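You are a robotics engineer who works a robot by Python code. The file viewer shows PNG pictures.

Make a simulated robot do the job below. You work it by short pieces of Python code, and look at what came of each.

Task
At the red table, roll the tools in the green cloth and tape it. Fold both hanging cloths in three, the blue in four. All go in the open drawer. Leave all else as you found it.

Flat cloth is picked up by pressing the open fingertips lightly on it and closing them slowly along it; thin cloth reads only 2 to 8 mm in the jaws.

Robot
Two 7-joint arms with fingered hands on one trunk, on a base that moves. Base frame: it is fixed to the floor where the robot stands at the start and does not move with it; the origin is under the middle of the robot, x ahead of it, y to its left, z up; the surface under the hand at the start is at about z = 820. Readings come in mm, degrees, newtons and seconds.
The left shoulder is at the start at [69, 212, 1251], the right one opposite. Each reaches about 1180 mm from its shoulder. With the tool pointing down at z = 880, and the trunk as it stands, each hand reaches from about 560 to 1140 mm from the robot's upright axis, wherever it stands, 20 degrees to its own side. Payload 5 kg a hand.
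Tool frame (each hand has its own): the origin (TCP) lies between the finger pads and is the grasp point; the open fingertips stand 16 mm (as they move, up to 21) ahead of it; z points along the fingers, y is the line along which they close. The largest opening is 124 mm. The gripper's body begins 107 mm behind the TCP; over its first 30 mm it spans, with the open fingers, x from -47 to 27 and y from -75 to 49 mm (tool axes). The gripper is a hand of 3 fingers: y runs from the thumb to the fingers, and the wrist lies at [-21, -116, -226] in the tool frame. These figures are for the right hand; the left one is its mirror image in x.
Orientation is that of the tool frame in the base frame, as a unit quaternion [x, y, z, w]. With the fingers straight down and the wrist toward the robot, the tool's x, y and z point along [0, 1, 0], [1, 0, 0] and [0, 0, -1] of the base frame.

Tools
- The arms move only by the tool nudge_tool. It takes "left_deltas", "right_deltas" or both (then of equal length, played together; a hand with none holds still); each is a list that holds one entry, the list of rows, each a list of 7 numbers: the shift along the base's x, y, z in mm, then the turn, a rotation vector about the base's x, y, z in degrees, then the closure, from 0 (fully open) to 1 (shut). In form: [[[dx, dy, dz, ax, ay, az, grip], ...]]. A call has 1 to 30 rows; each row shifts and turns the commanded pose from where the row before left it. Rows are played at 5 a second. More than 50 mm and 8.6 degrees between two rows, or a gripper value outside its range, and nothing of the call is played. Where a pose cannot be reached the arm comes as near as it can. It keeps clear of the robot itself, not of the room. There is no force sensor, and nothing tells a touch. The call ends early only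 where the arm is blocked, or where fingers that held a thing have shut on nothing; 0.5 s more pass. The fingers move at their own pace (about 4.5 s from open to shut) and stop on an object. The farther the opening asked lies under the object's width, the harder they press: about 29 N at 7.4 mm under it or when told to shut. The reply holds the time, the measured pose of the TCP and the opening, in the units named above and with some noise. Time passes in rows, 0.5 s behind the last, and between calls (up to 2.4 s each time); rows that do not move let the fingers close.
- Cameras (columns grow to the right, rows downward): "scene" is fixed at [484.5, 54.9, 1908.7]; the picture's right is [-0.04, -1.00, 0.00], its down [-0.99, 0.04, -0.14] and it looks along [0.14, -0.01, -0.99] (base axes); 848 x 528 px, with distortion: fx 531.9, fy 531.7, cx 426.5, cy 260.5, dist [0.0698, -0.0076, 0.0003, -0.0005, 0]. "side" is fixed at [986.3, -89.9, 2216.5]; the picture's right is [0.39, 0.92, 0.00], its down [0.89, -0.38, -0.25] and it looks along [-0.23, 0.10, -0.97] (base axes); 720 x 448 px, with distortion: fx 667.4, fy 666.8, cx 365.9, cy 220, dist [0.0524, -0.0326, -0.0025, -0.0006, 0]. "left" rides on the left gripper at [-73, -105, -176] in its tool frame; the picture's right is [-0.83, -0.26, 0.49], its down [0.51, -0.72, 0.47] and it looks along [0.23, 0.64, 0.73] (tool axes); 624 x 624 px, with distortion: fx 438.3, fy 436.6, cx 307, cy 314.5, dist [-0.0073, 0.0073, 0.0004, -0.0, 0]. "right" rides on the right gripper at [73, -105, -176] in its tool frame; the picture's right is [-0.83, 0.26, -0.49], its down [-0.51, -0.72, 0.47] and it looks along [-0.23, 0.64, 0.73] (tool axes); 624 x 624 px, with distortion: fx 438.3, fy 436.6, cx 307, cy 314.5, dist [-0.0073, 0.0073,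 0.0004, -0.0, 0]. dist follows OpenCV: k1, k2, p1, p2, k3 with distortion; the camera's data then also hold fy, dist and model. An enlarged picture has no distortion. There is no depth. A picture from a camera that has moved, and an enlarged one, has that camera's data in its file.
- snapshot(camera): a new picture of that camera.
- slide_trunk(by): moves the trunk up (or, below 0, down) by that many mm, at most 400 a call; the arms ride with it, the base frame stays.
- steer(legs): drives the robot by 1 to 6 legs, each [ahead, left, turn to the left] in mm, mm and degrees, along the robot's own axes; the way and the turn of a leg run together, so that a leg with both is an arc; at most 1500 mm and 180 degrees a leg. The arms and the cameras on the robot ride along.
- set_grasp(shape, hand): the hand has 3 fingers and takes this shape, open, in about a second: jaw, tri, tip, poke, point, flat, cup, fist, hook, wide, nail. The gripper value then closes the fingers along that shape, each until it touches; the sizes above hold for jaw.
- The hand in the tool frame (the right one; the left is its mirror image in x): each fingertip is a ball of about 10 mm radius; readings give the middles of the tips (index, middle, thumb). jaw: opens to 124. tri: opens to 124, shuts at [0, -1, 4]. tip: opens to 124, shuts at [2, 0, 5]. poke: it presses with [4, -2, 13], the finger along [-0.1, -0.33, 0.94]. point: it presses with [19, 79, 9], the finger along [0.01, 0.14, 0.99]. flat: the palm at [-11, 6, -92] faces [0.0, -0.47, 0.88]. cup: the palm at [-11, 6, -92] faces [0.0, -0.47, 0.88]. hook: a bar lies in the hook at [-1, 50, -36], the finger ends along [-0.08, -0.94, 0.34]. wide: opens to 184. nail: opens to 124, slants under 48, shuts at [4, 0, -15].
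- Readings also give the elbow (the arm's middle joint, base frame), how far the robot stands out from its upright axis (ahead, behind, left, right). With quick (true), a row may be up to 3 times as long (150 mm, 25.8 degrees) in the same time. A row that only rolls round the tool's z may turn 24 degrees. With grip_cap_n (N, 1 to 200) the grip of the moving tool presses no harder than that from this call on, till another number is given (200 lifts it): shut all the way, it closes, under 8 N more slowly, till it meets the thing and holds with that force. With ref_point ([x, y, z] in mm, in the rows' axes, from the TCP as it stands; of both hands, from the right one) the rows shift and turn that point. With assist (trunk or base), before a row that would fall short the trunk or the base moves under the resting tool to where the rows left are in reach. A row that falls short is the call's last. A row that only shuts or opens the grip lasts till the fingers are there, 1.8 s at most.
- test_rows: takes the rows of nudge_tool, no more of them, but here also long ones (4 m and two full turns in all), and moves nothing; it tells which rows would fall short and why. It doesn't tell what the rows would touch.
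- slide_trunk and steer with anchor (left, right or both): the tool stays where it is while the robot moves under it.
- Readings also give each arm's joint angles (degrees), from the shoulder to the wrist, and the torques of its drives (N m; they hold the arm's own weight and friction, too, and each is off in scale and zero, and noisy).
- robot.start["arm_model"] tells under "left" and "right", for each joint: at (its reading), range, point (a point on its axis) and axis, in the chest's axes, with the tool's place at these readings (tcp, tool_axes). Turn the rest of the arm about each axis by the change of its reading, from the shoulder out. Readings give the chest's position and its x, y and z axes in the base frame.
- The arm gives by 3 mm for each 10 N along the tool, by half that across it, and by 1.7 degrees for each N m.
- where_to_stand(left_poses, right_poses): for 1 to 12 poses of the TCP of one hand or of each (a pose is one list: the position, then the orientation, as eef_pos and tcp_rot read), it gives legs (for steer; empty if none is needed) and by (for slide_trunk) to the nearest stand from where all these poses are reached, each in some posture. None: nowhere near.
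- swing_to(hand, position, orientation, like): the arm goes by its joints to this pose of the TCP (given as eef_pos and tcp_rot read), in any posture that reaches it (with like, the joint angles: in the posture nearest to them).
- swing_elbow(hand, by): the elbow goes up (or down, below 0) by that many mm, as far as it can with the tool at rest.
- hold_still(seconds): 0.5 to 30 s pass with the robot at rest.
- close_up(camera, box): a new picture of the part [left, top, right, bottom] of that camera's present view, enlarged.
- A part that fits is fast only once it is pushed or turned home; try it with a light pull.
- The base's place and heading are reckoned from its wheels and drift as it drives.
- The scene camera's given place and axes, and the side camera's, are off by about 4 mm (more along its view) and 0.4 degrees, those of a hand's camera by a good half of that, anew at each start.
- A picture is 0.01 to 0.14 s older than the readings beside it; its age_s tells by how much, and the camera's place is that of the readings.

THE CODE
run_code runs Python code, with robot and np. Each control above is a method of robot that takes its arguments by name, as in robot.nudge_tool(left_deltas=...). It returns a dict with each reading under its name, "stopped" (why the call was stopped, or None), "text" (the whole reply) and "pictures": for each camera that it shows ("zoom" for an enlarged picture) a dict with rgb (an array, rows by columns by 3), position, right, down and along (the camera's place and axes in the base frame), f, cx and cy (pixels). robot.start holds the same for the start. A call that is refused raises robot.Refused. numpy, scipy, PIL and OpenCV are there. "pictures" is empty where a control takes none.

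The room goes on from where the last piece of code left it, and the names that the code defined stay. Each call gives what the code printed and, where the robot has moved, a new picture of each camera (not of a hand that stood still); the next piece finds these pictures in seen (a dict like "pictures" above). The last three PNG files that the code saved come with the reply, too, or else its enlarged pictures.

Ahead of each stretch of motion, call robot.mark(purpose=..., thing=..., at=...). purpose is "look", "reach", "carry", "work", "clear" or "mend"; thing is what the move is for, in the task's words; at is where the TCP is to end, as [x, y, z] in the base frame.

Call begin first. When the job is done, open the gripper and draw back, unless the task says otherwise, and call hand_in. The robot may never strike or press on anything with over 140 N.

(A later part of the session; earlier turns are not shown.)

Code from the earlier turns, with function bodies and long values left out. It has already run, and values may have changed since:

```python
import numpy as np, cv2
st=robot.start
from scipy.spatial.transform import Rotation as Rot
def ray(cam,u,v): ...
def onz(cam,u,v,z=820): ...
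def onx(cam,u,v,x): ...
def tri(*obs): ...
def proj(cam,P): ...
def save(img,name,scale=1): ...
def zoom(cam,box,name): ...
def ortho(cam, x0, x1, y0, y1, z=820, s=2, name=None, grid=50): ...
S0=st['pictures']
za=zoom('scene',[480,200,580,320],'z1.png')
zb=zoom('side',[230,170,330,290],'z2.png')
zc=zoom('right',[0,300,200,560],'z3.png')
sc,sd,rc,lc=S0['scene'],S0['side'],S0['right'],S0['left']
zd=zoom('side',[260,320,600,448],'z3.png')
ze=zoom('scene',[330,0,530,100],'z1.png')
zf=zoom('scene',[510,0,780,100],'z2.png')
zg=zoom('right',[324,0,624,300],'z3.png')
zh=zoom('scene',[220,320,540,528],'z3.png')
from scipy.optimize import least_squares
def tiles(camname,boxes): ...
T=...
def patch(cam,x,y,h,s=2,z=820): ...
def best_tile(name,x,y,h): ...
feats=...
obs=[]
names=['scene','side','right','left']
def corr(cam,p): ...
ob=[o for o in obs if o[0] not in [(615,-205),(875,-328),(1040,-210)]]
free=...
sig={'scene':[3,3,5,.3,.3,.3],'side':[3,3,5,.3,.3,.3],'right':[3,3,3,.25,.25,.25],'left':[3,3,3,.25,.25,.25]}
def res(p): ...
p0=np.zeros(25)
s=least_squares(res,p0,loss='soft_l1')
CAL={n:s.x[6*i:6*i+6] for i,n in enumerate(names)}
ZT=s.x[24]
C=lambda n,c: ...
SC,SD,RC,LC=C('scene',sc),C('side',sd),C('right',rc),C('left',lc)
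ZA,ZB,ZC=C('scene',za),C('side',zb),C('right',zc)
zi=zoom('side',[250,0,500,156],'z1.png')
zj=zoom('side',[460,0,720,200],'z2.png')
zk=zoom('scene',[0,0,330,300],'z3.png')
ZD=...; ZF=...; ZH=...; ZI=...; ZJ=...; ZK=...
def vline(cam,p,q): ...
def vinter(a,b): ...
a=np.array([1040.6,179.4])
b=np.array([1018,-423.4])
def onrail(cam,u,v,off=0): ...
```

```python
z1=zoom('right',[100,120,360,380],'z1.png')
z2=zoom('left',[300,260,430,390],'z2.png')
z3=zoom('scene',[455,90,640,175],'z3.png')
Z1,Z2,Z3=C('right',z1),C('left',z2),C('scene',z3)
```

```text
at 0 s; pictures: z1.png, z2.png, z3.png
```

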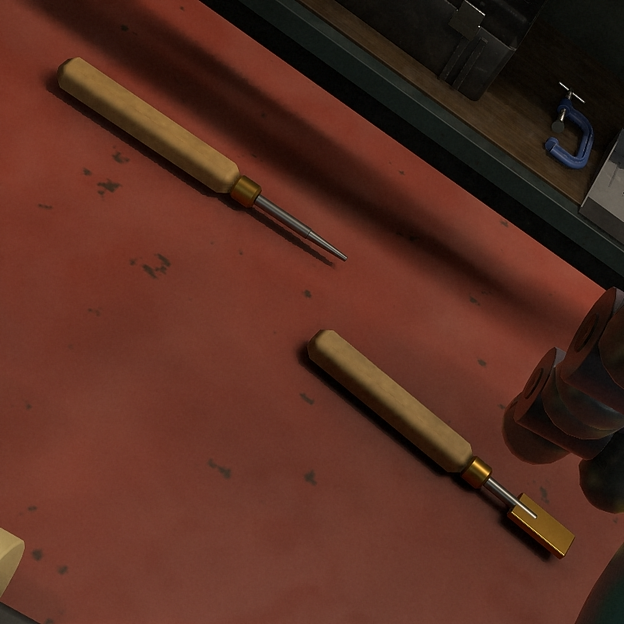

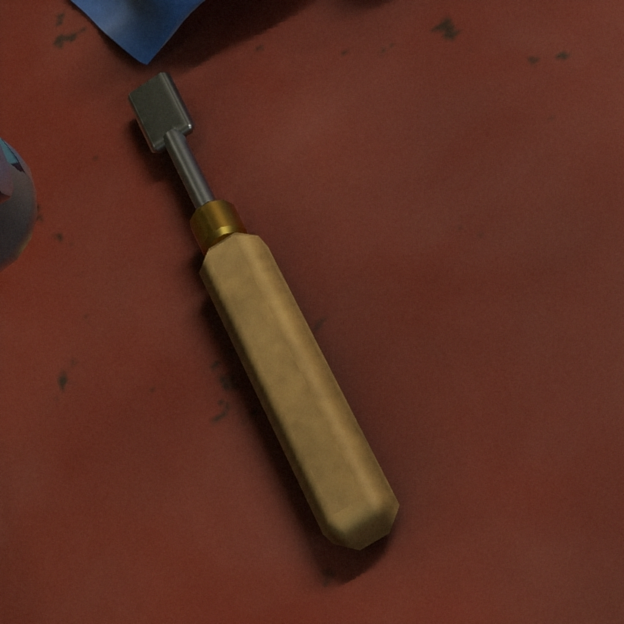

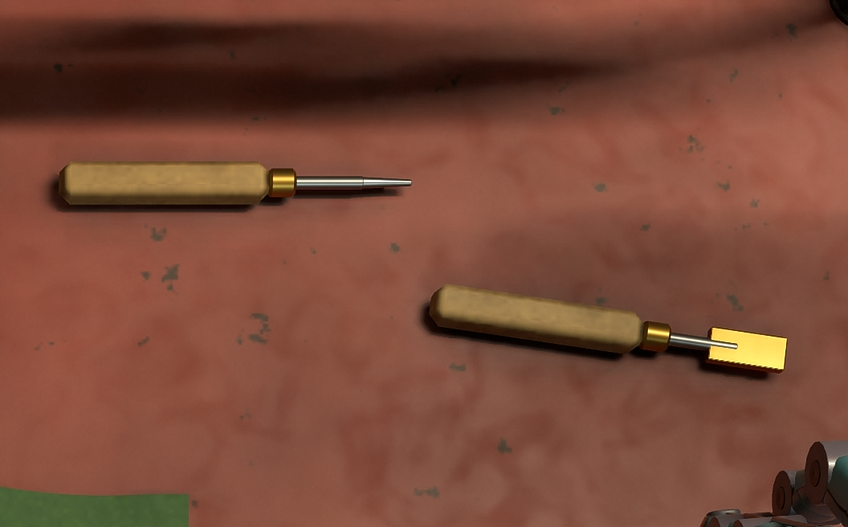

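```python
print('awl tip',tri((Z3,411,183),(Z1,346,259)),'ferrule',tri((Z3,283,182),(Z1,246,191)))
print('awl butt',onz(Z3,59,184,ZT+8).round(1),'neck',onz(Z3,270,183,ZT+8).round(1))
print('brass shank end',tri((Z3,738,346),(Z1,536,517)),'ferrule',tri((Z3,657,336),(Z1,477,472)))
print('brass butt',onz(Z3,430,304,ZT+8).round(1),'neck',onz(Z3,643,334,ZT+8).round(1),'end',onz(Z3,786,355,ZT+10).round(1))
print('left butt',onz(ZK,493,434,ZT+8).round(1),'neck',onz(ZK,490,351,ZT+8).round(1),'end',onz(ZK,488,298,ZT+8).round(1))
print('left by LC', onz(Z2,364,535,ZT+8).round(1),onz(Z2,228,240,ZT+8).round(1),onz(Z2,147,86,ZT+8).round(1))
for nm,uv in dict(fr=(496,183),fl=(370,182),nl=(364,326),nr=(494,329)).items(): print('green',nm,onz(SC,*uv,ZT).round(1))
for nm,uv in dict(nl=(232,346),nm=(450,347),nr=(660,347),fl=(236,64),fr=(669,63)).items(): print('table',nm,onz(SC,*uv,ZT).round(1))
AM=st['arm_model']
def fk(h,q):
    m=AM[h];R=np.eye(3);t=np.zeros(3);pts=[];axs=[]
    for i in range(7):
        p=R@np.array(m['point'][i])+t;a=R@np.array(m['axis'][i]);a/=np.linalg.norm(a)
        pts.append(p);axs.append(a)
        Ri=Rot.from_rotvec(a*np.radians(q[i]-m['at'][i])).as_matrix()
        R=Ri@R;t=Ri@(t-p)+p
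    return R@np.array(m['tcp'])+t,R@np.array(m['tool_axes']).T,np.array(pts),np.array(axs)
for h in('left','right'):
    p,R,pts,ax=fk(h,AM[h]['at'])
    print(h,np.round([np.linalg.norm(pts[3]-pts[1]),np.linalg.norm(pts[5]-pts[3])]),(R.T@(pts[5]-p)).round(),(R.T@(pts[6]-p)).round(),(R.T@ax[6]).round(2))
def Rdown(yaw=0,pitch=0,roll=0):
    # yaw about z; pitch>0: fingers point forward; roll about forward axis
    R0=np.array([[0,1,0],[1,0,0],[0,0,-1.]]).T
    return Rot.from_euler('z',yaw,degrees=True).as_matrix()@Rot.from_euler('x',roll,degrees=True).as_matrix()@Rot.from_euler('y',-pitch,degrees=True).as_matrix()@R0
def pose(p,R): return [float(v) for v in p]+[float(v) for v in Rot.from_matrix(R).as_quat()]
def Rup(pitch,yaw=0,roll=0):
    return Rdown(yaw,pitch,roll)@Rot.from_euler('z',180,degrees=True).as_matrix()
tests={'green':dict(left_poses=[pose([520,130,830],Rdown(-20)),pose([800,130,830],Rdown(-20)),pose([720,365,830],Rdown(-90))],right_poses=[pose([520,-50,830],Rdown(20)),pose([940,-90,830],Rdown())]),
'drawer':dict(left_poses=[pose([200,320,680],Rdown()),pose([400,320,680],Rdown())],right_poses=[pose([200,120,680],Rdown(20)),pose([400,120,680],Rdown(20))]),
'yellow':dict(left_poses=[pose([1020,125,1075],Rup(135))],right_poses=[pose([1020,-75,1075],Rup(135))]),
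'pink':dict(left_poses=[pose([1020,-150,1075],Rup(135))],right_poses=[pose([1020,-350,1075],Rup(135))])}
for k,v in tests.items():
    print(k,robot.where_to_stand(**v)['text'])
```

```text
awl tip (array([ 933.6, -204.3,  824.5]), [0.1, 0.1]) ferrule (array([ 936.1, -145.6,  824.4]), [0.3, 0.3])
awl butt [939.8 -43.5 823.2] neck [ 936.6 -140.1  823.2]
brass shank end (array([ 849.5, -345.8,  827.6]), [0.0, 0.0]) ferrule (array([ 856.3, -310.2,  825.6]), [0.2, 0.2])
brass butt [ 876.2 -209.3  823.2] neck [ 858.3 -304.9  823.2] end [ 845.3 -368.1  825.2]
left butt [671.4 358.5 823.2] neck [769.8 362.1 823.2] end [833.9 364.6 823.2]
left by LC [674.1 360.5 823.2] [770.  361.2 823.2] [832.3 364.2 823.2]
green fr [793.8 -96.7 815.2]
green fl [806.  167.7 815.2]
green nl [506.  186.6 815.2]
green nr [490.3 -76.  815.2]
table nl [477.3 449.9 815.2]
table nm [457.6  14.4 815.2]
table nr [ 444.4 -402.2  815.2]
table fl [1074.1  446.1  815.2]
table fr [1039.  -475.   815.2]
left [480. 443.] [  21. -116. -226.] [  21.  -83. -182.] [-0.  -0.6 -0.8]
right [480. 443.] [ -21. -116. -225.] [ -21.  -83. -182.] [-0.   0.6  0.8]
green legs: []
by: 0.0
drawer legs: []
by: 0.0
yellow legs: []
by: -100.0
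pink legs: [[75.0, 0.0, 0.0]]
by: -100.0
at 0 s; pictures: scene, side
```

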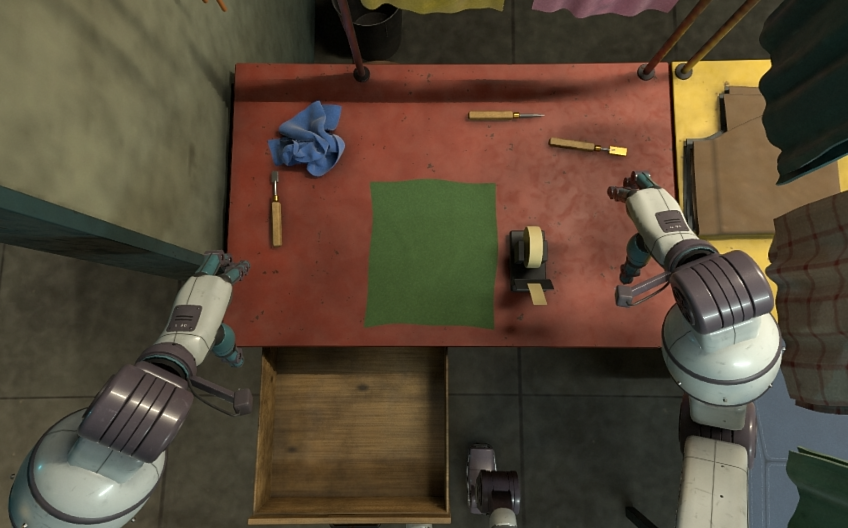

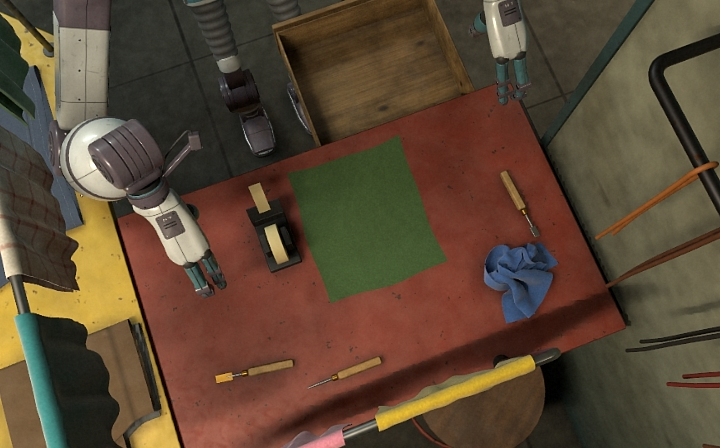

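```python
LAST=st
def chest(r=None):
    r=r or LAST
    return np.array(r['chest position'],float),np.array(r['chest axes'],float).T
def fkw(h,q,ch=None):
    c,Rc=ch or chest();p,R,pts,ax=fk(h,q)
    return c+Rc@p,Rc@R,pts@Rc.T+c,ax@Rc.T
def ik(h,p,R,q0,ch=None,ez=None,it=60,mid=0.0):
    q=np.array(q0,float);rg=np.array(AM[h]['range'])
    for k in range(it):
        pp,RR,pts,ax=fkw(h,q,ch)
        e=np.r_[(np.array(p)-pp)/300,Rot.from_matrix(R@RR.T).as_rotvec()]
        J=np.vstack([np.cross(ax,pp-pts).T/300,ax.T])
        if ez is not None:
            Je=np.cross(ax,pts[3]-pts)[:,2]/300;Je[3:]=0
            J=np.vstack([J,Je*.3]);e=np.r_[e,.3*(ez-pts[3,2])/300]
        if np.linalg.norm(e)<2e-4:break
        act=np.ones(7,bool)
        for _ in range(3):
            Ja=J*act
            dq=Ja.T@np.linalg.solve(Ja@Ja.T+1e-4*np.eye(len(e)),e)
            bad=((q<=rg[:,0]+1e-6)&(dq<0))|((q>=rg[:,1]-1e-6)&(dq>0))
            if not (bad&act).any():break
            act&=~bad
        m=np.abs(dq).max()
        if m>.3:dq*=.3/m
        q=np.clip(q+np.degrees(dq),rg[:,0],rg[:,1])
    pp,RR,pts,ax=fkw(h,q,ch)
    return q,np.linalg.norm(p-pp),np.degrees(np.linalg.norm(Rot.from_matrix(R@RR.T).as_rotvec())),pts
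def postures(h,p,R,ch=None,ezs=range(850,1500,50),seeds=None):
    out=[]
    seeds=seeds or [[50,40,0,110,40,-90,30],[50,40,0,110,40,-90,-150],[50,40,0,110,-140,90,-150],[50,40,0,110,-140,90,30],[50,40,0,110,140,-60,120]]
    for ez in ezs:
        for s0 in seeds:
            q,ep,er,pts=ik(h,np.array(p,float),R,s0,ch,ez)
            if ep<1 and er<.5 and abs(pts[3,2]-ez)<5 and not any(np.abs(q-o[0]).max()<3 for o in out): out.append((q,pts[3],pts[5]))
    return out
for h,yaw in(('right',0),('left',0)):
  for pitch in(-60,-45,-30,0,30,60):
    o=postures(h,[620,45,840],Rdown(yaw,pitch),ezs=range(900,1500,100),seeds=[[50,40,0,110,40,-90,30]])
    print(h,pitch,[(int(e[2]),int(e[1]),q[4:].round().tolist()) for q,e,w in o])
```

```text
right -60 [(1000, -306, [73.0, -113.0, 58.0]), (1100, -338, [92.0, -97.0, 60.0]), (1199, -328, [109.0, -82.0, 57.0]), (1299, -274, [130.0, -68.0, 49.0])]
right -45 [(1000, -339, [64.0, -107.0, 62.0]), (1100, -370, [79.0, -92.0, 67.0]), (1199, -364, [92.0, -78.0, 69.0]), (1299, -324, [107.0, -63.0, 66.0]), (1399, -230, [131.0, -46.0, 54.0])]
right -30 [(901, -292, [34.0, -115.0, 53.0]), (1000, -367, [53.0, -102.0, 67.0]), (1099, -394, [65.0, -89.0, 75.0]), (1199, -389, [75.0, -75.0, 80.0]), (1299, -353, [84.0, -61.0, 83.0]), (1399, -275, [97.0, -43.0, 83.0])]
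right 0 [(900, -361, [12.0, -100.0, 62.0]), (1000, -407, [23.0, -95.0, 79.0]), (1100, -417, [31.0, -88.0, 92.0]), (1199, -398, [37.0, -80.0, 104.0]), (1299, -351, [42.0, -70.0, 116.0]), (1399, -266, [45.0, -58.0, 131.0])]
right 30 [(900, -406, [-23.0, -89.0, 75.0]), (1000, -418, [-14.0, -95.0, 92.0]), (1100, -394, [-5.0, -98.0, 109.0]), (1200, -339, [5.0, -98.0, 125.0]), (1299, -246, [15.0, -95.0, 144.0])]
right 60 [(900, -414, [-61.0, -88.0, 93.0]), (1000, -388, [-48.0, -105.0, 105.0])]
left -60 [(1000, 375, [74.0, -114.0, 54.0]), (1100, 408, [91.0, -98.0, 56.0]), (1199, 401, [106.0, -84.0, 54.0]), (1299, 351, [125.0, -69.0, 47.0])]
left -45 [(1000, 408, [65.0, -107.0, 58.0]), (1100, 441, [79.0, -93.0, 62.0]), (1199, 438, [91.0, -78.0, 64.0]), (1299, 401, [104.0, -63.0, 62.0]), (1399, 313, [125.0, -46.0, 53.0])]
left -30 [(900, 358, [37.0, -115.0, 48.0]), (1000, 437, [54.0, -101.0, 62.0]), (1099, 468, [65.0, -88.0, 70.0]), (1199, 465, [73.0, -75.0, 75.0]), (1299, 432, [82.0, -60.0, 78.0]), (1399, 357, [93.0, -43.0, 79.0])]
left 0 [(900, 430, [15.0, -97.0, 56.0]), (1000, 484, [24.0, -91.0, 73.0]), (1100, 500, [30.0, -84.0, 86.0]), (1199, 486, [34.0, -76.0, 99.0]), (1299, 441, [37.0, -67.0, 112.0]), (1399, 356, [38.0, -56.0, 128.0])]
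left 30 [(900, 477, [-22.0, -81.0, 71.0]), (1000, 505, [-17.0, -87.0, 89.0]), (1100, 491, [-10.0, -91.0, 105.0]), (1199, 440, [-3.0, -93.0, 122.0]), (1299, 345, [5.0, -93.0, 141.0])]
left 60 [(900, 489, [-65.0, -77.0, 94.0]), (1000, 484, [-54.0, -96.0, 105.0]), (1100, 417, [-40.0, -112.0, 120.0])]
at 0 s; pictures: none, as the robot has not moved
```

```python
print('orange end',tri((SC,226,11),(SD,597,237)),tri((SC,205,2),(SD,597,237)))
print('other post',onz(SD,50,52,820).round(),'post',onz(ZF,552,258,820).round())
print('plaid corner', tri((SC,776,219),(SD,76,291)),'teal corner',tri((SC,778,184),(SD,75,322)))
def chest_at(bx,by,hd=0,dz=0):
    c,Rc=chest(st);c=c-np.array([-3.3,.5,0]);Rz=Rot.from_euler('z',hd+.2,degrees=True).as_matrix()
    return Rz@c+np.array([bx,by,dz]),Rz@Rc
for b in[(0,0),(-80,110)]:
  ch=chest_at(*b)
  for h,p in(('right',[1020,-75,1075]),('left',[1020,125,1075])):
    for pitch in(60,90,120,135):
        o=postures(h,p,Rup(pitch),ch,ezs=range(800,1400,100),seeds=[[50,20,0,70,-90,0,-90],[50,20,0,70,-150,60,0],[50,20,0,70,30,-60,-150],[50,20,0,70,30,60,-150]])
        print(b,h,pitch,[(e.round().astype(int).tolist(),q.round().astype(int).tolist()) for q,e,w in o][:4])
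save(zoom('side',[0,40,200,330],'z1.png')['rgb'],'z1.png')
```

```text
orange end (array([ 915.7,  306.8, 1242.1]), [0.8, 0.8]) (array([ 916.2,  314.6, 1255.7]), [11.6, 11.6])
other post [  13. -465.  820.] post [1015. -501.  820.]
plaid corner (array([ 642.1, -482.5, 1081. ]), [1.3, 1.3]) teal corner (array([ 694.7, -494.5, 1083.6]), [5.4, 5.4])
(0, 0) right 60 [([528, -241, 1100], [94, 6, -35, 62, 28, -99, -153]), ([528, -241, 1100], [94, 6, -35, 62, -152, 99, 27]), ([538, -318, 1200], [108, 17, -69, 62, 59, -85, -139]), ([538, -318, 1200], [108, 17, -69, 62, -121, 85, 41])]
(0, 0) right 90 [([474, -293, 1000], [81, 13, -38, 82, 11, -76, -144]), ([500, -372, 1100], [95, 23, -63, 82, 26, -70, -126]), ([500, -372, 1100], [95, 23, -63, 82, -154, 70, 54]), ([513, -396, 1200], [109, 27, -87, 82, 36, -62, -112])]
(0, 0) right 120 [([399, -240, 900], [65, 5, -27, 83, -22, -43, -141]), ([454, -361, 1000], [80, 22, -57, 83, -17, -51, -110]), ([489, -397, 1100], [96, 27, -82, 83, -12, -55, -91]), ([515, -391, 1200], [111, 26, -105, 83, -6, -58, -73])]
(0, 0) right 135 [([397, -257, 900], [65, 8, -32, 77, -51, -31, -110]), ([456, -357, 1000], [81, 22, -64, 77, -43, -47, -86]), ([497, -380, 1100], [97, 25, -90, 77, -34, -57, -70]), ([528, -357, 1200], [112, 22, -116, 77, -23, -64, -54])]
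(0, 0) left 60 [([522, 280, 1100], [94, 10, -36, 64, 32, -98, -154]), ([522, 279, 1100], [94, 10, -36, 64, -148, 98, 26]), ([527, 353, 1200], [108, 21, -69, 64, 61, -85, -141]), ([527, 353, 1200], [108, 21, -69, 64, -119, 85, 39])]
(0, 0) left 90 [([464, 328, 1000], [80, 17, -37, 84, 14, -75, -146]), ([483, 406, 1100], [94, 28, -62, 84, 28, -68, -128]), ([484, 406, 1100], [94, 28, -62, 84, -152, 68, 52]), ([495, 431, 1200], [109, 31, -86, 84, 37, -60, -114])]
(0, 0) left 120 [([392, 276, 900], [65, 9, -26, 85, -17, -42, -142]), ([438, 394, 1000], [79, 26, -55, 85, -15, -48, -111]), ([471, 431, 1100], [95, 31, -80, 85, -12, -52, -91]), ([497, 427, 1200], [111, 31, -105, 85, -7, -55, -73])]
(0, 0) left 135 [([389, 291, 900], [65, 12, -31, 78, -47, -29, -111]), ([351, 41, 900], [60, -22, 16, 78, -158, 14, -49]), ([440, 389, 1000], [80, 25, -62, 78, -43, -44, -85]), ([480, 414, 1100], [96, 29, -89, 78, -35, -54, -69])]
(-80, 110) right 60 [([465, -173, 1200], [107, 12, -53, 39, 49, -82, -161]), ([465, -172, 1200], [107, 12, -53, 39, -131, 82, 19]), ([462, -192, 1300], [123, 15, -105, 39, 95, -66, -155]), ([462, -192, 1300], [123, 15, -105, 39, -85, 66, 25])]
(-80, 110) right 90 [([401, -127, 1000], [80, 4, -13, 68, 4, -68, -169]), ([417, -268, 1100], [94, 24, -55, 68, 30, -60, -142]), ([417, -268, 1100], [94, 24, -55, 67, -150, 60, 38]), ([427, -301, 1200], [109, 29, -85, 68, 44, -51, -127])]
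(-80, 110) right 120 [([375, -250, 1000], [80, 21, -45, 69, -13, -35, -121]), ([402, -302, 1100], [95, 29, -76, 69, -12, -39, -93]), ([426, -302, 1200], [111, 29, -105, 69, -9, -41, -70]), ([447, -248, 1300], [126, 21, -136, 69, -4, -43, -45])]
(-80, 110) right 135 [([378, -242, 1000], [80, 20, -51, 62, -52, -29, -81]), ([412, -280, 1100], [96, 26, -85, 62, -42, -41, -61]), ([443, -260, 1200], [112, 23, -118, 62, -29, -51, -43])]
(-80, 110) left 60 [([463, 245, 1300], [125, -6, -127, 21, 119, -64, -155]), ([463, 245, 1300], [125, -6, -127, 21, -61, 64, 25])]
(-80, 110) left 90 [([445, 361, 1100], [95, 8, -55, 60, 20, -64, -136]), ([445, 361, 1100], [95, 8, -55, 60, -160, 64, 44]), ([463, 397, 1200], [110, 13, -86, 60, 39, -56, -120]), ([463, 397, 1200], [110, 13, -86, 60, -141, 56, 60])]
(-80, 110) left 120 [([400, 344, 1000], [82, 6, -46, 62, -24, -41, -117]), ([440, 401, 1100], [97, 14, -79, 62, -13, -47, -92]), ([463, 396, 1200], [111, 13, -107, 62, -2, -49, -71]), ([469, 330, 1300], [125, 4, -139, 62, 10, -47, -47])]
(-80, 110) left 135 [([400, 335, 1000], [82, 5, -51, 53, -57, -35, -84]), ([444, 375, 1100], [98, 11, -88, 53, -37, -48, -65]), ([468, 346, 1200], [112, 6, -123, 53, -16, -55, -47])]
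at 0 s; pictures: z1.png
```

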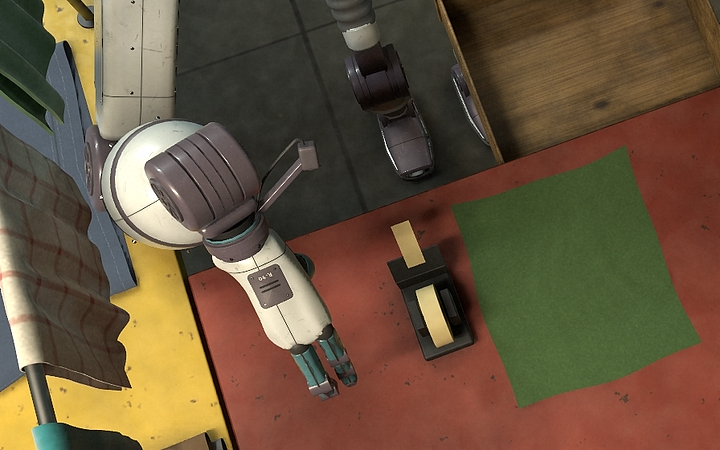

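```python
from scipy.interpolate import PchipInterpolator, CubicHermiteSpline
from scipy.spatial.transform import Slerp
def meas(h,r=None):
    r=r or LAST
    return np.array(r[h+'_eef_pos'],float),Rot.from_quat(r[h+'_tcp_rot']).as_matrix()
CMD={h:[*meas(h),0.0] for h in('left','right')}
def sync(h):
    CMD[h][0],CMD[h][1]=meas(h)
def G(w): return float(np.clip(1-w/124.,0,1))
def show(r,hs=('left','right')):
    for h in hs:
        p,R=meas(h,r)
        print(h,'t',r['time'],'p',p.round(1),'err',(p-CMD[h][0]).round(1),'rerr',np.degrees(Rot.from_matrix(R@CMD[h][1].T).as_rotvec()).round(1),'w',r[h+'_gripper_width'],'elbow',np.round(r[h+'_elbow']))
        print('    q',np.round(r[h+'_joint angles']).astype(int).tolist(),'tips',r[h+'_fingertips'],'tq',r[h+'_joint torques'])
    if r['stopped']: print('STOPPED',r['stopped']); print(r['text'][:600])
def W(p=None,R=None,w=None,n=None,g=None): return dict(p=p,R=R,g=(G(w) if w is not None else g),n=n)
def traj(h,wps,v=36,om=6.5,gs=5.0,start=None,N=None):
    p,R,g=start or CMD[h];P=[np.array(p,float)];RR=[R];Gs=[g];T=[0.]
    for i,w in enumerate(wps):
        p=P[-1] if w['p'] is None else np.array(w['p'],float);R=RR[-1] if w['R'] is None else w['R'];g=Gs[-1] if w['g'] is None else w['g']
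        n=w['n']
        if n is None:
            n=max(np.linalg.norm(p-P[-1])/v,np.degrees(Rot.from_matrix(R@RR[-1].T).magnitude())/om,abs(g-Gs[-1])*124/gs,1)
            if i==0:n+=.8
            if i==len(wps)-1:n+=.8
        P.append(p);RR.append(R);Gs.append(g);T.append(T[-1]+n)
    T=np.array(T);N=N or int(np.ceil(T[-1]-1e-6));ts=np.arange(1,N+1)/N*T[-1]
    P=np.array(P);ang=np.r_[0,np.cumsum([Rot.from_matrix(RR[i+1]@RR[i].T).magnitude()+1e-7 for i in range(len(RR)-1)])]
    Y=np.c_[P,ang];D=PchipInterpolator(T,Y).derivative()(T)
    D[0]=.45*(Y[1]-Y[0])/(T[1]-T[0]);D[-1]=.45*(Y[-1]-Y[-2])/(T[-1]-T[-2])
    y=CubicHermiteSpline(T,Y,D)(ts)
    Rs=Slerp(ang,Rot.from_matrix(np.array(RR)))(np.clip(y[:,3],0,ang[-1])).as_matrix()
    return [(y[i,:3],Rs[i],float(np.interp(ts[i],T,Gs))) for i in range(N)]
def torows(h,tr,start=None):
    p,R,g=start or CMD[h];rows=[]
    for pp,RR,gg in tr:
        rows.append([float(x) for x in(*(pp-p),*np.degrees(Rot.from_matrix(RR@R.T).as_rotvec()),np.clip(gg,0,1))]);p,R=pp,RR
    return rows
def plan(L=None,R=None,**kw):
    d={h:w for h,w in(('left',L),('right',R)) if w}
    N=max(len(traj(h,w,**kw)) for h,w in d.items())
    while True:
        trs={h:traj(h,w,N=N,**kw) for h,w in d.items()}
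        rs=np.concatenate([torows(h,t) for h,t in trs.items()])
        if np.linalg.norm(rs[:,:3],axis=1).max()<49.5 and np.linalg.norm(rs[:,3:6],axis=1).max()<8.5: return trs
        N+=1
def sdbox(P,lo,hi):
    d=np.maximum(np.array(lo)-P,P-np.array(hi));return np.linalg.norm(np.maximum(d,0),axis=-1)+np.minimum(d.max(-1),0)
TH=np.radians(-2.2);TU=np.array([np.cos(TH),np.sin(TH),0]);TV=np.array([-np.sin(TH),np.cos(TH),0]);RT=np.array([TU,TV,[0,0,1]])
OFF=np.zeros(3)
ROOM={'table':([457,-435,780],[1057,490,816]),'ytable':([20,-1100,780],[1060,-440,835]),'wall':([595,515,0],[3000,560,2500]),'sidecloth':([100,-490,1060],[1000,-440,1310]),
 'rail':([1015,-385,1275],[1045,220,1302]),'postL':([1022,208,816],[1044,230,1300]),'postR':([1022,-395,816],[1044,-373,1300]),'postY':([1022,-473,816],[1044,-451,1300]),'postY2':([20,-475,816],[42,-453,1300]),'strap':([880,320,1235],[1400,370,1800]),
 'disp':([562,-163,816],[695,-88,915]),'tape':([533,-138,880],[580,-112,942]),
 'drR':([110,28,640],[460,42,762]),'drL':([110,424,640],[460,440,762]),'drF':([108,28,630],[131,440,775])}
def body(h,p,R,pts):
    sx=1 if h=='right' else -1
    loc=np.array([[73,-105,-176,20],[45,-100,-190,12],[-5,-15,-125,42],[-12,-55,-155,42],[-21,-83,-190,55],[-21,-116,-226,70],[-3,35,-75,26],[0,-40,-80,22]],float);loc[:,0]*=sx
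    S=[np.r_[p+R@l[:3],l[3]] for l in loc];nm=['cam','cam','palm','palm','wrist','wrist','fing','thumb']
    for t in np.linspace(0,.85,6):S.append(np.r_[pts[3]+(pts[5]-pts[3])*t,62-10*t]);nm.append('fore')
    for t in(.3,.55,.8):S.append(np.r_[pts[1]+(pts[3]-pts[1])*t,62]);nm.append('upper')
    return np.array(S),nm
def check(trs,thr=25,verbose=True,ch=None,q0=None):
    B={};out={}
    for h in('left','right'):
        q=np.array((q0 or {}).get(h,LAST[h+'_joint angles']),float);tr=trs.get(h) or [tuple(CMD[h])];worst={};B[h]=[];bad=[]
        for i,(p,R,g) in enumerate(tr):
            q,ep,er,pts=ik(h,p,R,q,ch)
            if ep>2 or er>1:bad.append(i)
            S,nm=body(h,p,R,pts);B[h].append(S);Pt=(S[:,:3]-OFF)@RT.T
            for k,(lo,hi) in ROOM.items():
                d=sdbox(Pt,lo,hi)-S[:,3];j=d.argmin()
                if d[j]<worst.get(k,(thr,))[0]:worst[k]=(round(d[j]),nm[j],i)
        out[h]=q
        if verbose and h in trs:print(h,'N',len(tr),'near:',worst,'unreach',bad,'elbow',pts[3].round(),'q',q.round())
    n=max(len(b) for b in B.values());m=(1e9,)
    for i in range(n):
        a=B['left'][min(i,len(B['left'])-1)];b=B['right'][min(i,len(B['right'])-1)]
        d=np.linalg.norm(a[:,None,:3]-b[None,:,:3],axis=2)-a[:,None,3]-b[None,:,3]
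        if d.min()<m[0]:j=np.unravel_index(d.argmin(),d.shape);m=(round(d.min()),nm[j[0]],nm[j[1]],i)
    if verbose:print('arm-arm',m)
    return out
def test(trs):
    N=len(next(iter(trs.values())));k=int(np.ceil(N/30))
    kw={h+'_deltas':[torows(h,(t[::-1][::k])[::-1])] for h,t in trs.items()}
    r=robot.test_rows(**kw);print('TEST',r['text'][:700]);return r
def play(trs,quiet=False,**kw):
    global LAST
    N=len(next(iter(trs.values())));k=int(np.ceil(N/30));sz=int(np.ceil(N/k))
    for a in range(0,N,sz):
        args={h+'_deltas':[torows(h,t[a:a+sz])] for h,t in trs.items()}
        r=robot.nudge_tool(**args,**kw);LAST=r
        for h,t in trs.items():CMD[h]=list(t[a:a+sz][-1])
        if r['stopped']:break
    if not quiet or r['stopped']:show(r,list(trs))
    return r
def go(L=None,R=None,cap=None,quiet=False,**kw):
    return play(plan(L,R,**kw),quiet=quiet,**({'grip_cap_n':cap} if cap else {}))
robot.mark(purpose='reach',thing='tools (stand clear of the rack, in line with the green cloth)',at=[453,460,1070])
r=robot.steer(legs=[[-80,110,0]]);LAST=r
print(r['text'])
```

```text
time: 1.8
left_eef_pos: [455.6, 458.1, 1069.2]
left_tcp_rot: [0.708, 0.707, -0.003, -0.003]
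left_gripper_width: 123.5
left_shape: jaw
left_fingertips: [[-9.3, 70.7, 4.3], [16.4, 71.7, 5.1], [0.0, -71.1, 2.3]]
left_joint angles: [42.3, 60.4, 5.2, 139.5, 59.0, -100.0, 39.9]
left_joint torques: [22.11, 26.91, 9.92, 1.52, -0.37, 0.77, -0.27]
left_elbow: [89.7, 739.0, 1037.1]
right_eef_pos: [562.3, -158.8, 1027.0]
right_tcp_rot: [0.707, 0.707, -0.002, -0.003]
right_gripper_width: 123.8
right_shape: jaw
right_fingertips: [[8.8, 70.9, 4.1], [-15.7, 72.1, 4.7], [-0.6, -72.8, 2.3]]
right_joint angles: [55.5, 29.4, -6.0, 128.9, 30.9, -113.9, 24.3]
right_joint torques: [24.94, 13.78, 6.82, 9.58, -0.23, 1.3, 0.19]
right_elbow: [226.1, -334.1, 902.9]
trunk travel left (down, up): [-445.0, 119.0]
robot x, y, heading: [-78.6, 109.5, -0.1]
stands out: [740.0, 260.0, 720.0, 530.0]
chest position: [-26.1, 108.1, 1259.9]
chest axes: [[0.8968, 0.0004, -0.4424], [0.0003, 1.0, 0.0015], [0.4424, -0.0015, 0.8968]]
at 2 s; pictures: scene, right, left, side
```

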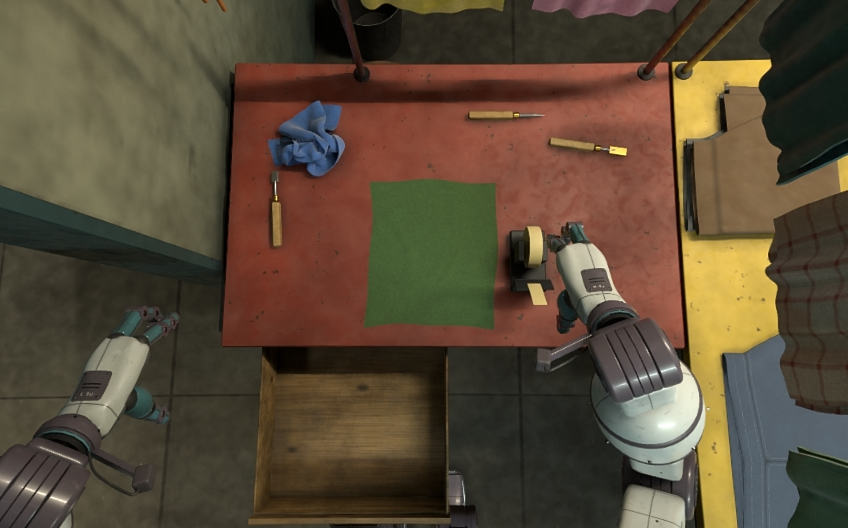

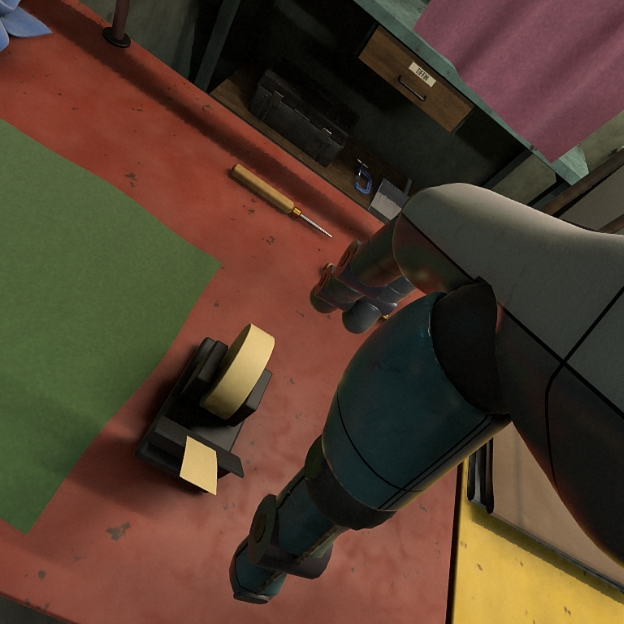

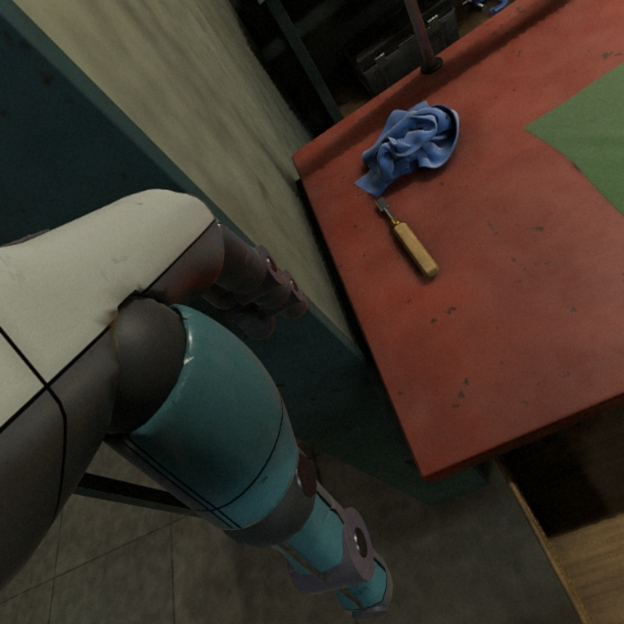

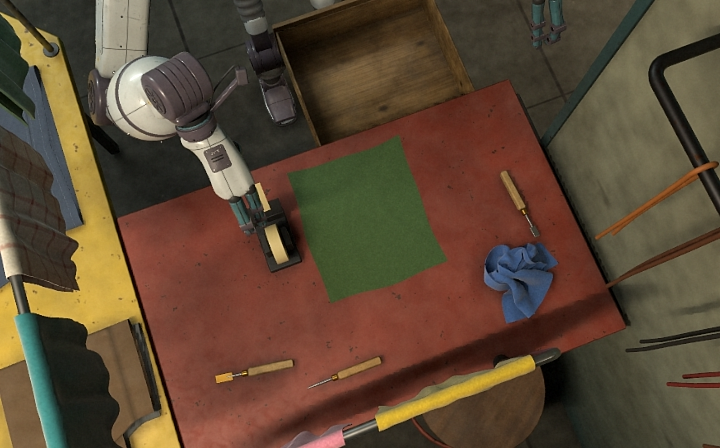

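```python
for h in('left','right'):sync(h)
ZT=816.
TS=[C('scene',t) for t in T['scene']]
def hp(im):
    im=im.astype(np.float32);g=np.log(im[...,0]+8)-0.5*np.log(im[...,1]+8)
    return cv2.GaussianBlur(g,(0,0),1.2)-cv2.GaussianBlur(g,(0,0),8)
def inside(c,x,y,h,z=816):
    P=np.array([[x-h,y-h,z],[x+h,y-h,z],[x-h,y+h,z],[x+h,y+h,z]],float)
    if ((P-c['position'])@c['along']<20).any():return False
    uv=proj(c,P);H,Wd=c['rgb'].shape[:2]
    return (uv>0).all() and (uv[:,0]<Wd).all() and (uv[:,1]<H).all()
def isred(im):
    im=im.astype(float);return ((im[...,0]>1.25*im[...,1])&(im[...,0]>30)&(im[...,1]<1.45*im[...,2])).mean()
REF=[]
for x in range(490,1050,28):
    for y in range(-420,440,28):
        for c in TS:
            if inside(c,x,y,18):
                im=ortho(c,x-16,x+16,y-16,y+16,ZT,2,None,0);t=hp(im)
                if isred(im)>.9 and t.std()>0.006: REF.append((x,y,t))
                break
print(len(REF))
MOUNT={}
for h in('left','right'):
    p,R=meas(h,st);MOUNT[h]=(R.T@CAL[h][:3]*.4,R.T@CAL[h][3:])
def hcam(h,c,r=None):
    p,R=meas(h,r);return corr(c,np.r_[R@MOUNT[h][0],R@MOUNT[h][1]])
def register(c,srch=14,verbose=True):
    M=[]
    for x,y,t in REF:
        if not inside(c,x,y,16+srch):continue
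        if np.linalg.norm(np.array([x,y,ZT])-c['position'])>800:continue
        im=ortho(c,x-16-srch,x+16+srch,y-16-srch,y+16+srch,ZT,2,None,0)
        if isred(im)<.75:continue
        m=cv2.matchTemplate(hp(im),t,cv2.TM_CCOEFF_NORMED);_,mx,_,loc=cv2.minMaxLoc(m)
        if mx>.72:M.append((x,y,*proj(c,[x-(loc[1]-2*srch)/2,y-(loc[0]-2*srch)/2,ZT])[0]))
    M=np.array(M)
    if len(M)<4:print('few',len(M));return None
    P=np.c_[M[:,:2],np.full(len(M),ZT)]
    f=lambda p:np.r_[((proj(corr(c,p),P)-M[:,2:])/.7).ravel(),p[:3]/10,p[3:]/.4]
    s=least_squares(f,np.zeros(6),loss='cauchy')
    e=np.linalg.norm(proj(corr(c,s.x),P)-M[:,2:],axis=1)
    if verbose:print('matches',len(M),'inl',(e<1.5).sum(),'cam corr',s.x.round(2))
    return s.x
def toolerr(h,c,r=None):
    cc=hcam(h,c,r);x=register(cc)
    if x is None:return None
    p,R=meas(h,r);e=x[:3]+np.cross(np.radians(x[3:]),p-cc['position'])
    print(h,'true-told at TCP',e.round(1));return e
for h in('left','right'):
    toolerr(h,S0[h],st);toolerr(h,seen[h])
```

```text
166
matches 28 inl 27 cam corr [ 0.53  0.6   0.81  0.06 -0.05  0.01]
left true-told at TCP [0.7 0.8 1. ]
matches 23 inl 21 cam corr [ 1.56  0.84  1.98 -0.02  0.09  0.1 ]
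left true-told at TCP [1.2 0.9 1.8]
matches 38 inl 32 cam corr [-1.44 -3.01  0.2   0.17  0.   -0.06]
right true-told at TCP [-1.5 -2.6 -0. ]
matches 23 inl 21 cam corr [-0.35 -2.64  0.47  0.1   0.04 -0.01]
right true-told at TCP [-0.5 -2.4  0.3]
at 2 s; pictures: none, as the robot has not moved
```

```python
tr=plan(L=[W([580,372,1010],Rdown(45),85),W([730,360,880],Rdown(92),50)],R=[W([740,-240,990],Rdown(-5),85),W([864,-272,880],Rdown(-10.6),50)])
check(tr);t=test(tr)
```

```text
left N 17 near: {} unreach [] elbow [ 396.  552. 1138.] q [ 100.   33.  -82.   83.   52. -115.  136.]
right N 17 near: {} unreach [] elbow [ 328. -288.  962.] q [ 71.  24. -13.  72.  19. -77.  14.]
arm-arm (342, 'wrist', 'cam', 16)
TEST every row is in reach
left fingertips at the last pose, as now bent (base frame): [[735.0, 433.0, 876.0], [710.0, 432.0, 875.0], [731.0, 289.0, 878.0]]
right fingertips at the last pose, as now bent (base frame): [[934.0, -275.0, 877.0], [931.0, -299.0, 876.0], [792.0, -257.0, 879.0]]
at 2 s; pictures: scene, side
```

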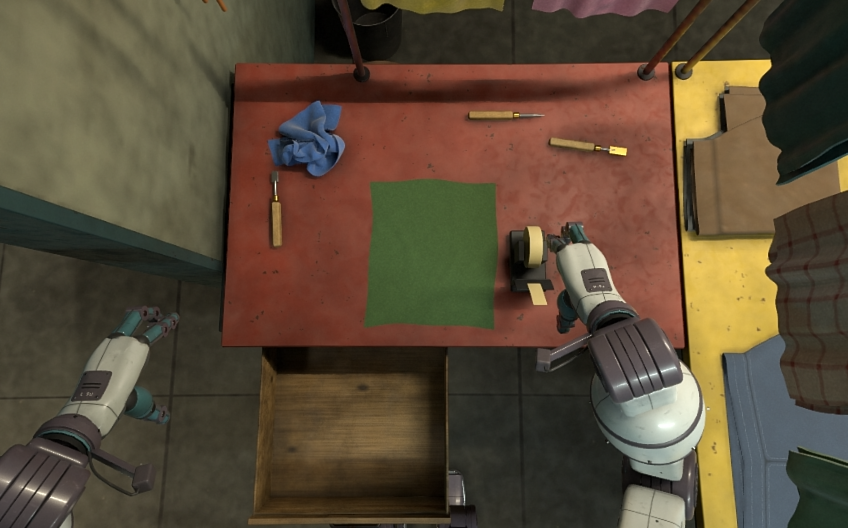

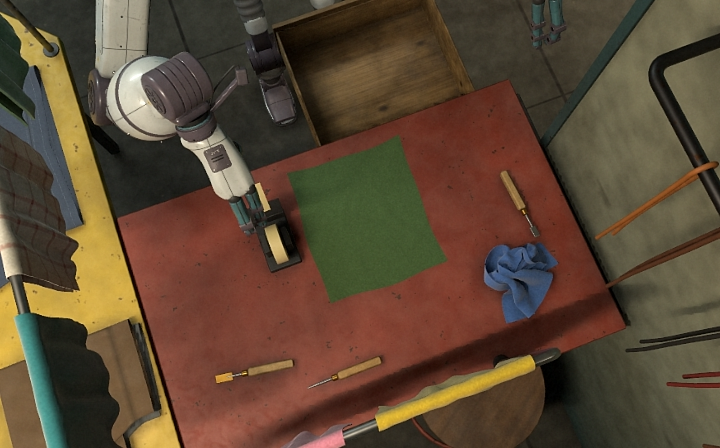

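```python
robot.mark(purpose='reach',thing='tools',at=[730,360,832])
r=play(tr)
```

```text
left t 6.3 p [729.4 361.2 879.5] err [-0.6  1.2 -0.5] rerr [ 0.  -0.2 -0.2] w 50.2 elbow [ 405.  554. 1188.]
    q [108, 33, -95, 82, 61, -109, 140] tips [[-10.1, 35.5, 4.9], [15.1, 34.2, 4.6], [0.1, -36.0, 3.5]] tq [57.28, 1.37, 13.18, 0.94, -0.53, -0.43, -0.28]
right t 6.3 p [ 863.3 -270.   881. ] err [-0.7  2.   1. ] rerr [-0.4  0.1  0. ] w 49.7 elbow [ 324. -318.  983.]
    q [73, 28, -22, 72, 25, -75, 20] tips [[9.0, 34.4, 5.2], [-14.7, 34.4, 5.0], [-0.2, -35.6, 4.7]] tq [36.95, 14.74, 8.44, 15.76, -0.05, 1.26, 0.22]
at 6 s; pictures: scene, right, left, side
```

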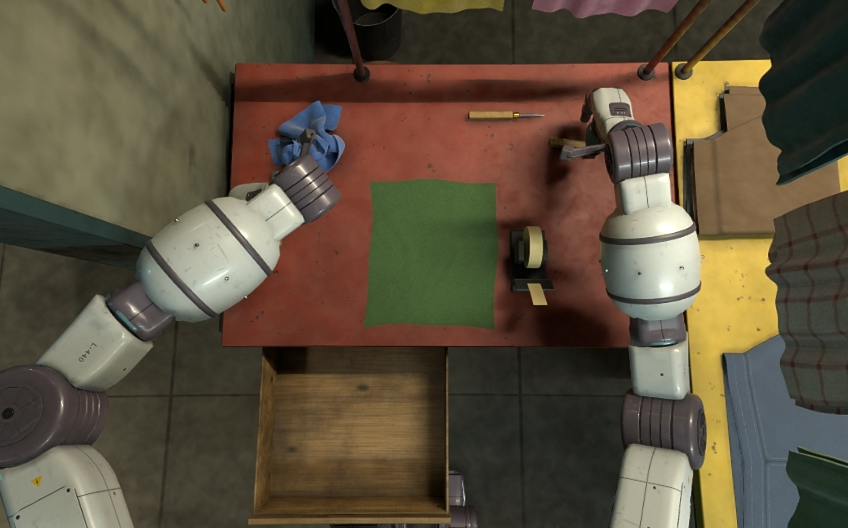

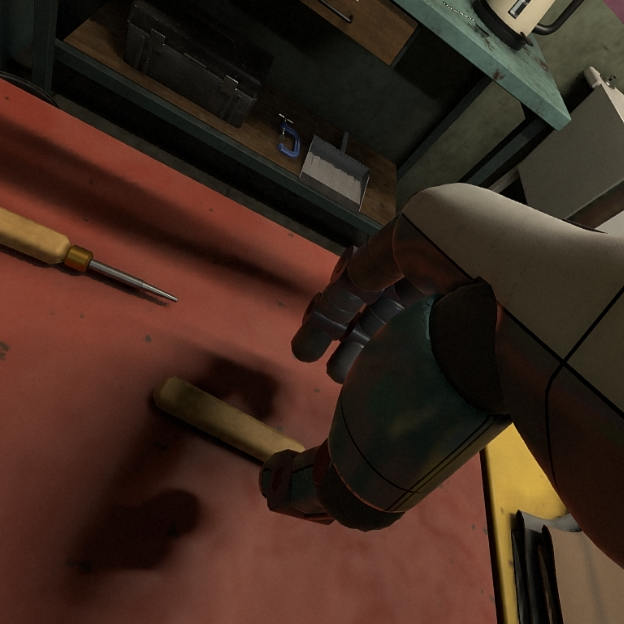

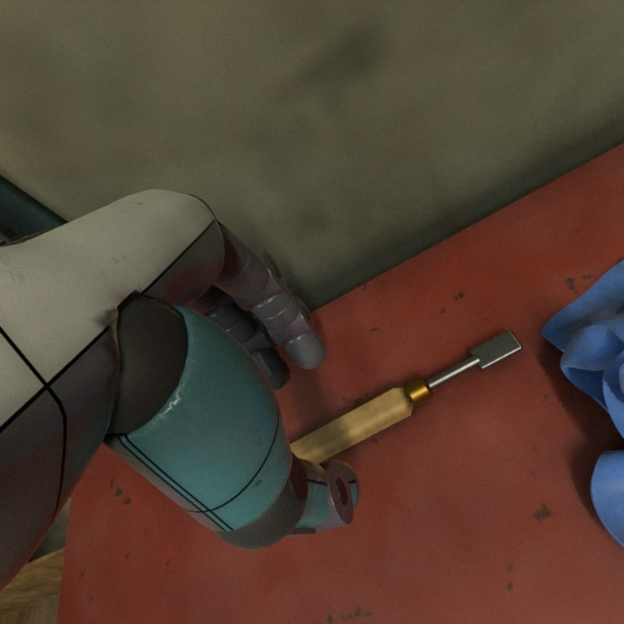

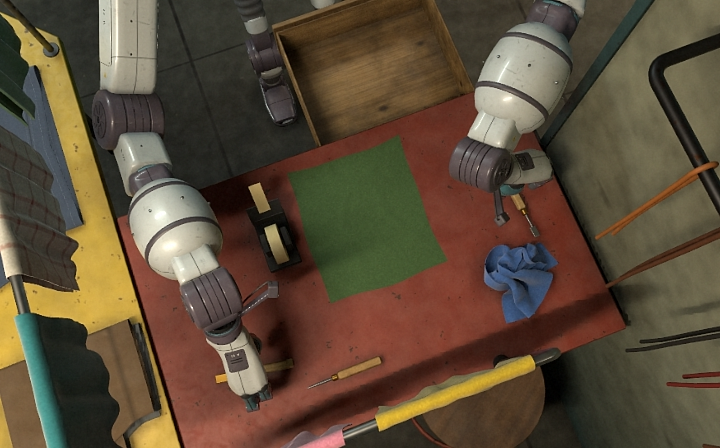

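```python
def body(h,p,R,pts):
    sx=1 if h=='right' else -1
    loc=np.array([[73,-105,-176,20],[45,-105,-195,12],[-5,-15,-125,40],[-14,-55,-155,38],[-21,-83,-185,42],[-21,-116,-226,58],[-3,35,-75,26],[0,-40,-80,24]],float);loc[:,0]*=sx
    S=[np.r_[p+R@l[:3],l[3]] for l in loc];nm=['cam','cam','palm','palm','wrist','wrist','fing','thumb']
    for t,rr in((0,66),(.2,52),(.4,50),(.58,77),(.7,77),(.88,45)):S.append(np.r_[pts[3]+(pts[5]-pts[3])*t,rr]);nm.append('fore')
    for t in(.3,.55,.8):S.append(np.r_[pts[1]+(pts[3]-pts[1])*t,62]);nm.append('upper')
    return np.array(S),nm
cl,cr=hcam('left',seen['left']),hcam('right',seen['right'])
toolerr('left',seen['left']);toolerr('right',seen['right'])
print('steel ferrule',tri((cl,417,390),(Z2,217,222)),onz(cl,417,390,824.5).round(1),'handle',onz(cl,310,450,824.5).round(1))
print('brass',onz(cr,165,393,824.5).round(1),onz(cr,262,443,824.5).round(1),'awl ferrule',tri((cr,78,259),(Z1,246,191)),onz(cr,78,259,824.5).round(1),onz(cr,177,300,824.5).round(1))
```

```text
matches 4 inl 4 cam corr [ 0.27 -8.79  0.99 -0.07  0.04 -0.75]
left true-told at TCP [ 1.5 -8.   0.9]
matches 6 inl 2 cam corr [ 2.51 -0.53  1.07  0.11 -0.21 -0.24]
right true-told at TCP [ 2.8 -0.6  1.2]
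steel ferrule (array([772.8, 363.6, 830.7]), [3.3, 3.3]) [772.7 370.1 824.5] handle [699.8 365.4 824.5]
brass [ 871.  -212.3  824.5] [ 859.6 -273.4  824.5] awl ferrule (array([ 924.1, -145.7,  835.9]), [1.2, 1.2]) [ 932.2 -142.7  824.5] [ 930.9 -201.8  824.5]
at 6 s; pictures: none, as the robot has not moved
```

```python
def tipsw(h,r=None):
    r=r or LAST;p,R=meas(h,r);return np.array(r[h+'_fingertips'])@R.T+p
def overlay(h,box,name,cal=True):
    z=robot.close_up(camera=h,box=box)['pictures']['zoom'];c=hcam(h,z) if cal else z;im=z['rgb'].copy()
    im=np.clip(255*(im/255.)**.6,0,255).astype(np.uint8)
    for t in tipsw(h):
        uv=proj(c,t)[0];rad=c['f']*10/((t-c['position'])@c['along'])
        cv2.circle(im,(int(uv[0]),int(uv[1])),int(rad),(0,255,0),1);print(h,uv.round(),round(rad))
    save(im,name);return z
a=overlay('left',[230,300,370,440],'z1.png',False);b=overlay('right',[260,290,400,430],'z2.png',False)
print(MOUNT)
```

```text
left [341. 184.] 83
left [174. 292.] 81
left [439. 784.] 102
right [210. 253.] 82
right [369. 346.] 80
right [105. 838.] 101
{'left': (array([ 0.72479854,  0.57700035, -0.51238815]), array([-0.31080876,  0.1443766 , -0.06441975])), 'right': (array([-1.45366824, -1.17481915, -0.38677902]), array([-0.23873274,  0.04173103, -0.00194145]))}
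at 6 s; pictures: z1.png, z2.png
```

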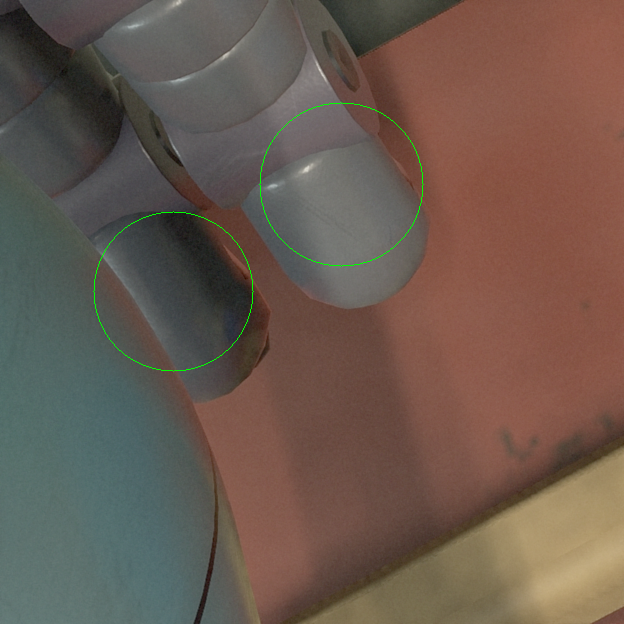

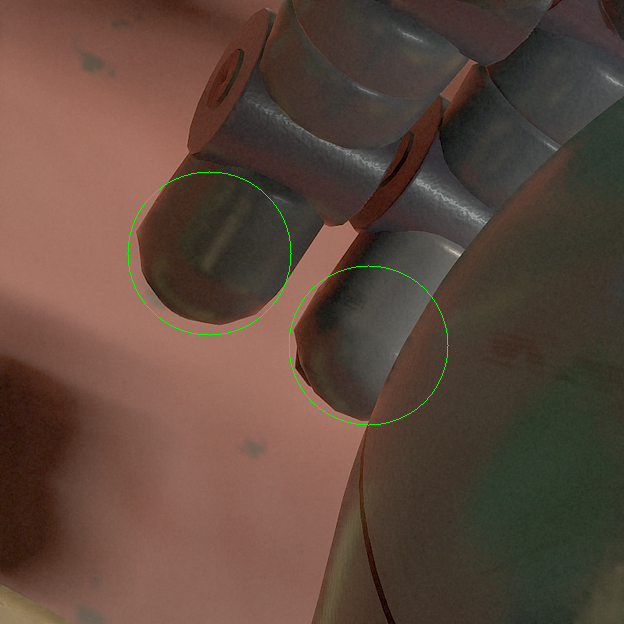

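```python
r=robot.snapshot(camera='left');print(r['text']);print(r.keys())
def ov2(h,c,rd,box,name,s=4):
    im=c['rgb'][box[1]:box[3],box[0]:box[2]];im=cv2.resize(im,None,fx=s,fy=s,interpolation=cv2.INTER_CUBIC)
    im=np.clip(255*(im/255.)**.55,0,255).astype(np.uint8)
    for t in tipsw(h,rd):
        uv=(proj(c,t)[0]-box[:2]+.5)*s-.5;rad=s*c['f']*9.3/((t-c['position'])@c['along'])
        cv2.circle(im,(int(uv[0]),int(uv[1])),int(rad),(0,255,0),1)
    if name:save(im,name)
    return im
a=ov2('left',S0['left'],st,[210,240,330,360],None);b=ov2('right',S0['right'],st,[290,240,410,360],None)
c=ov2('left',S0['left'],st,[300,504,420,624],None);d=ov2('right',S0['right'],st,[200,504,320,624],None)
save(np.vstack([np.hstack([a,b]),np.hstack([c,d])]),'z1.png')
```

```text
taken
dict_keys(['stopped', 'text', 'taken', 'pictures'])
at 6 s; pictures: z1.png
```

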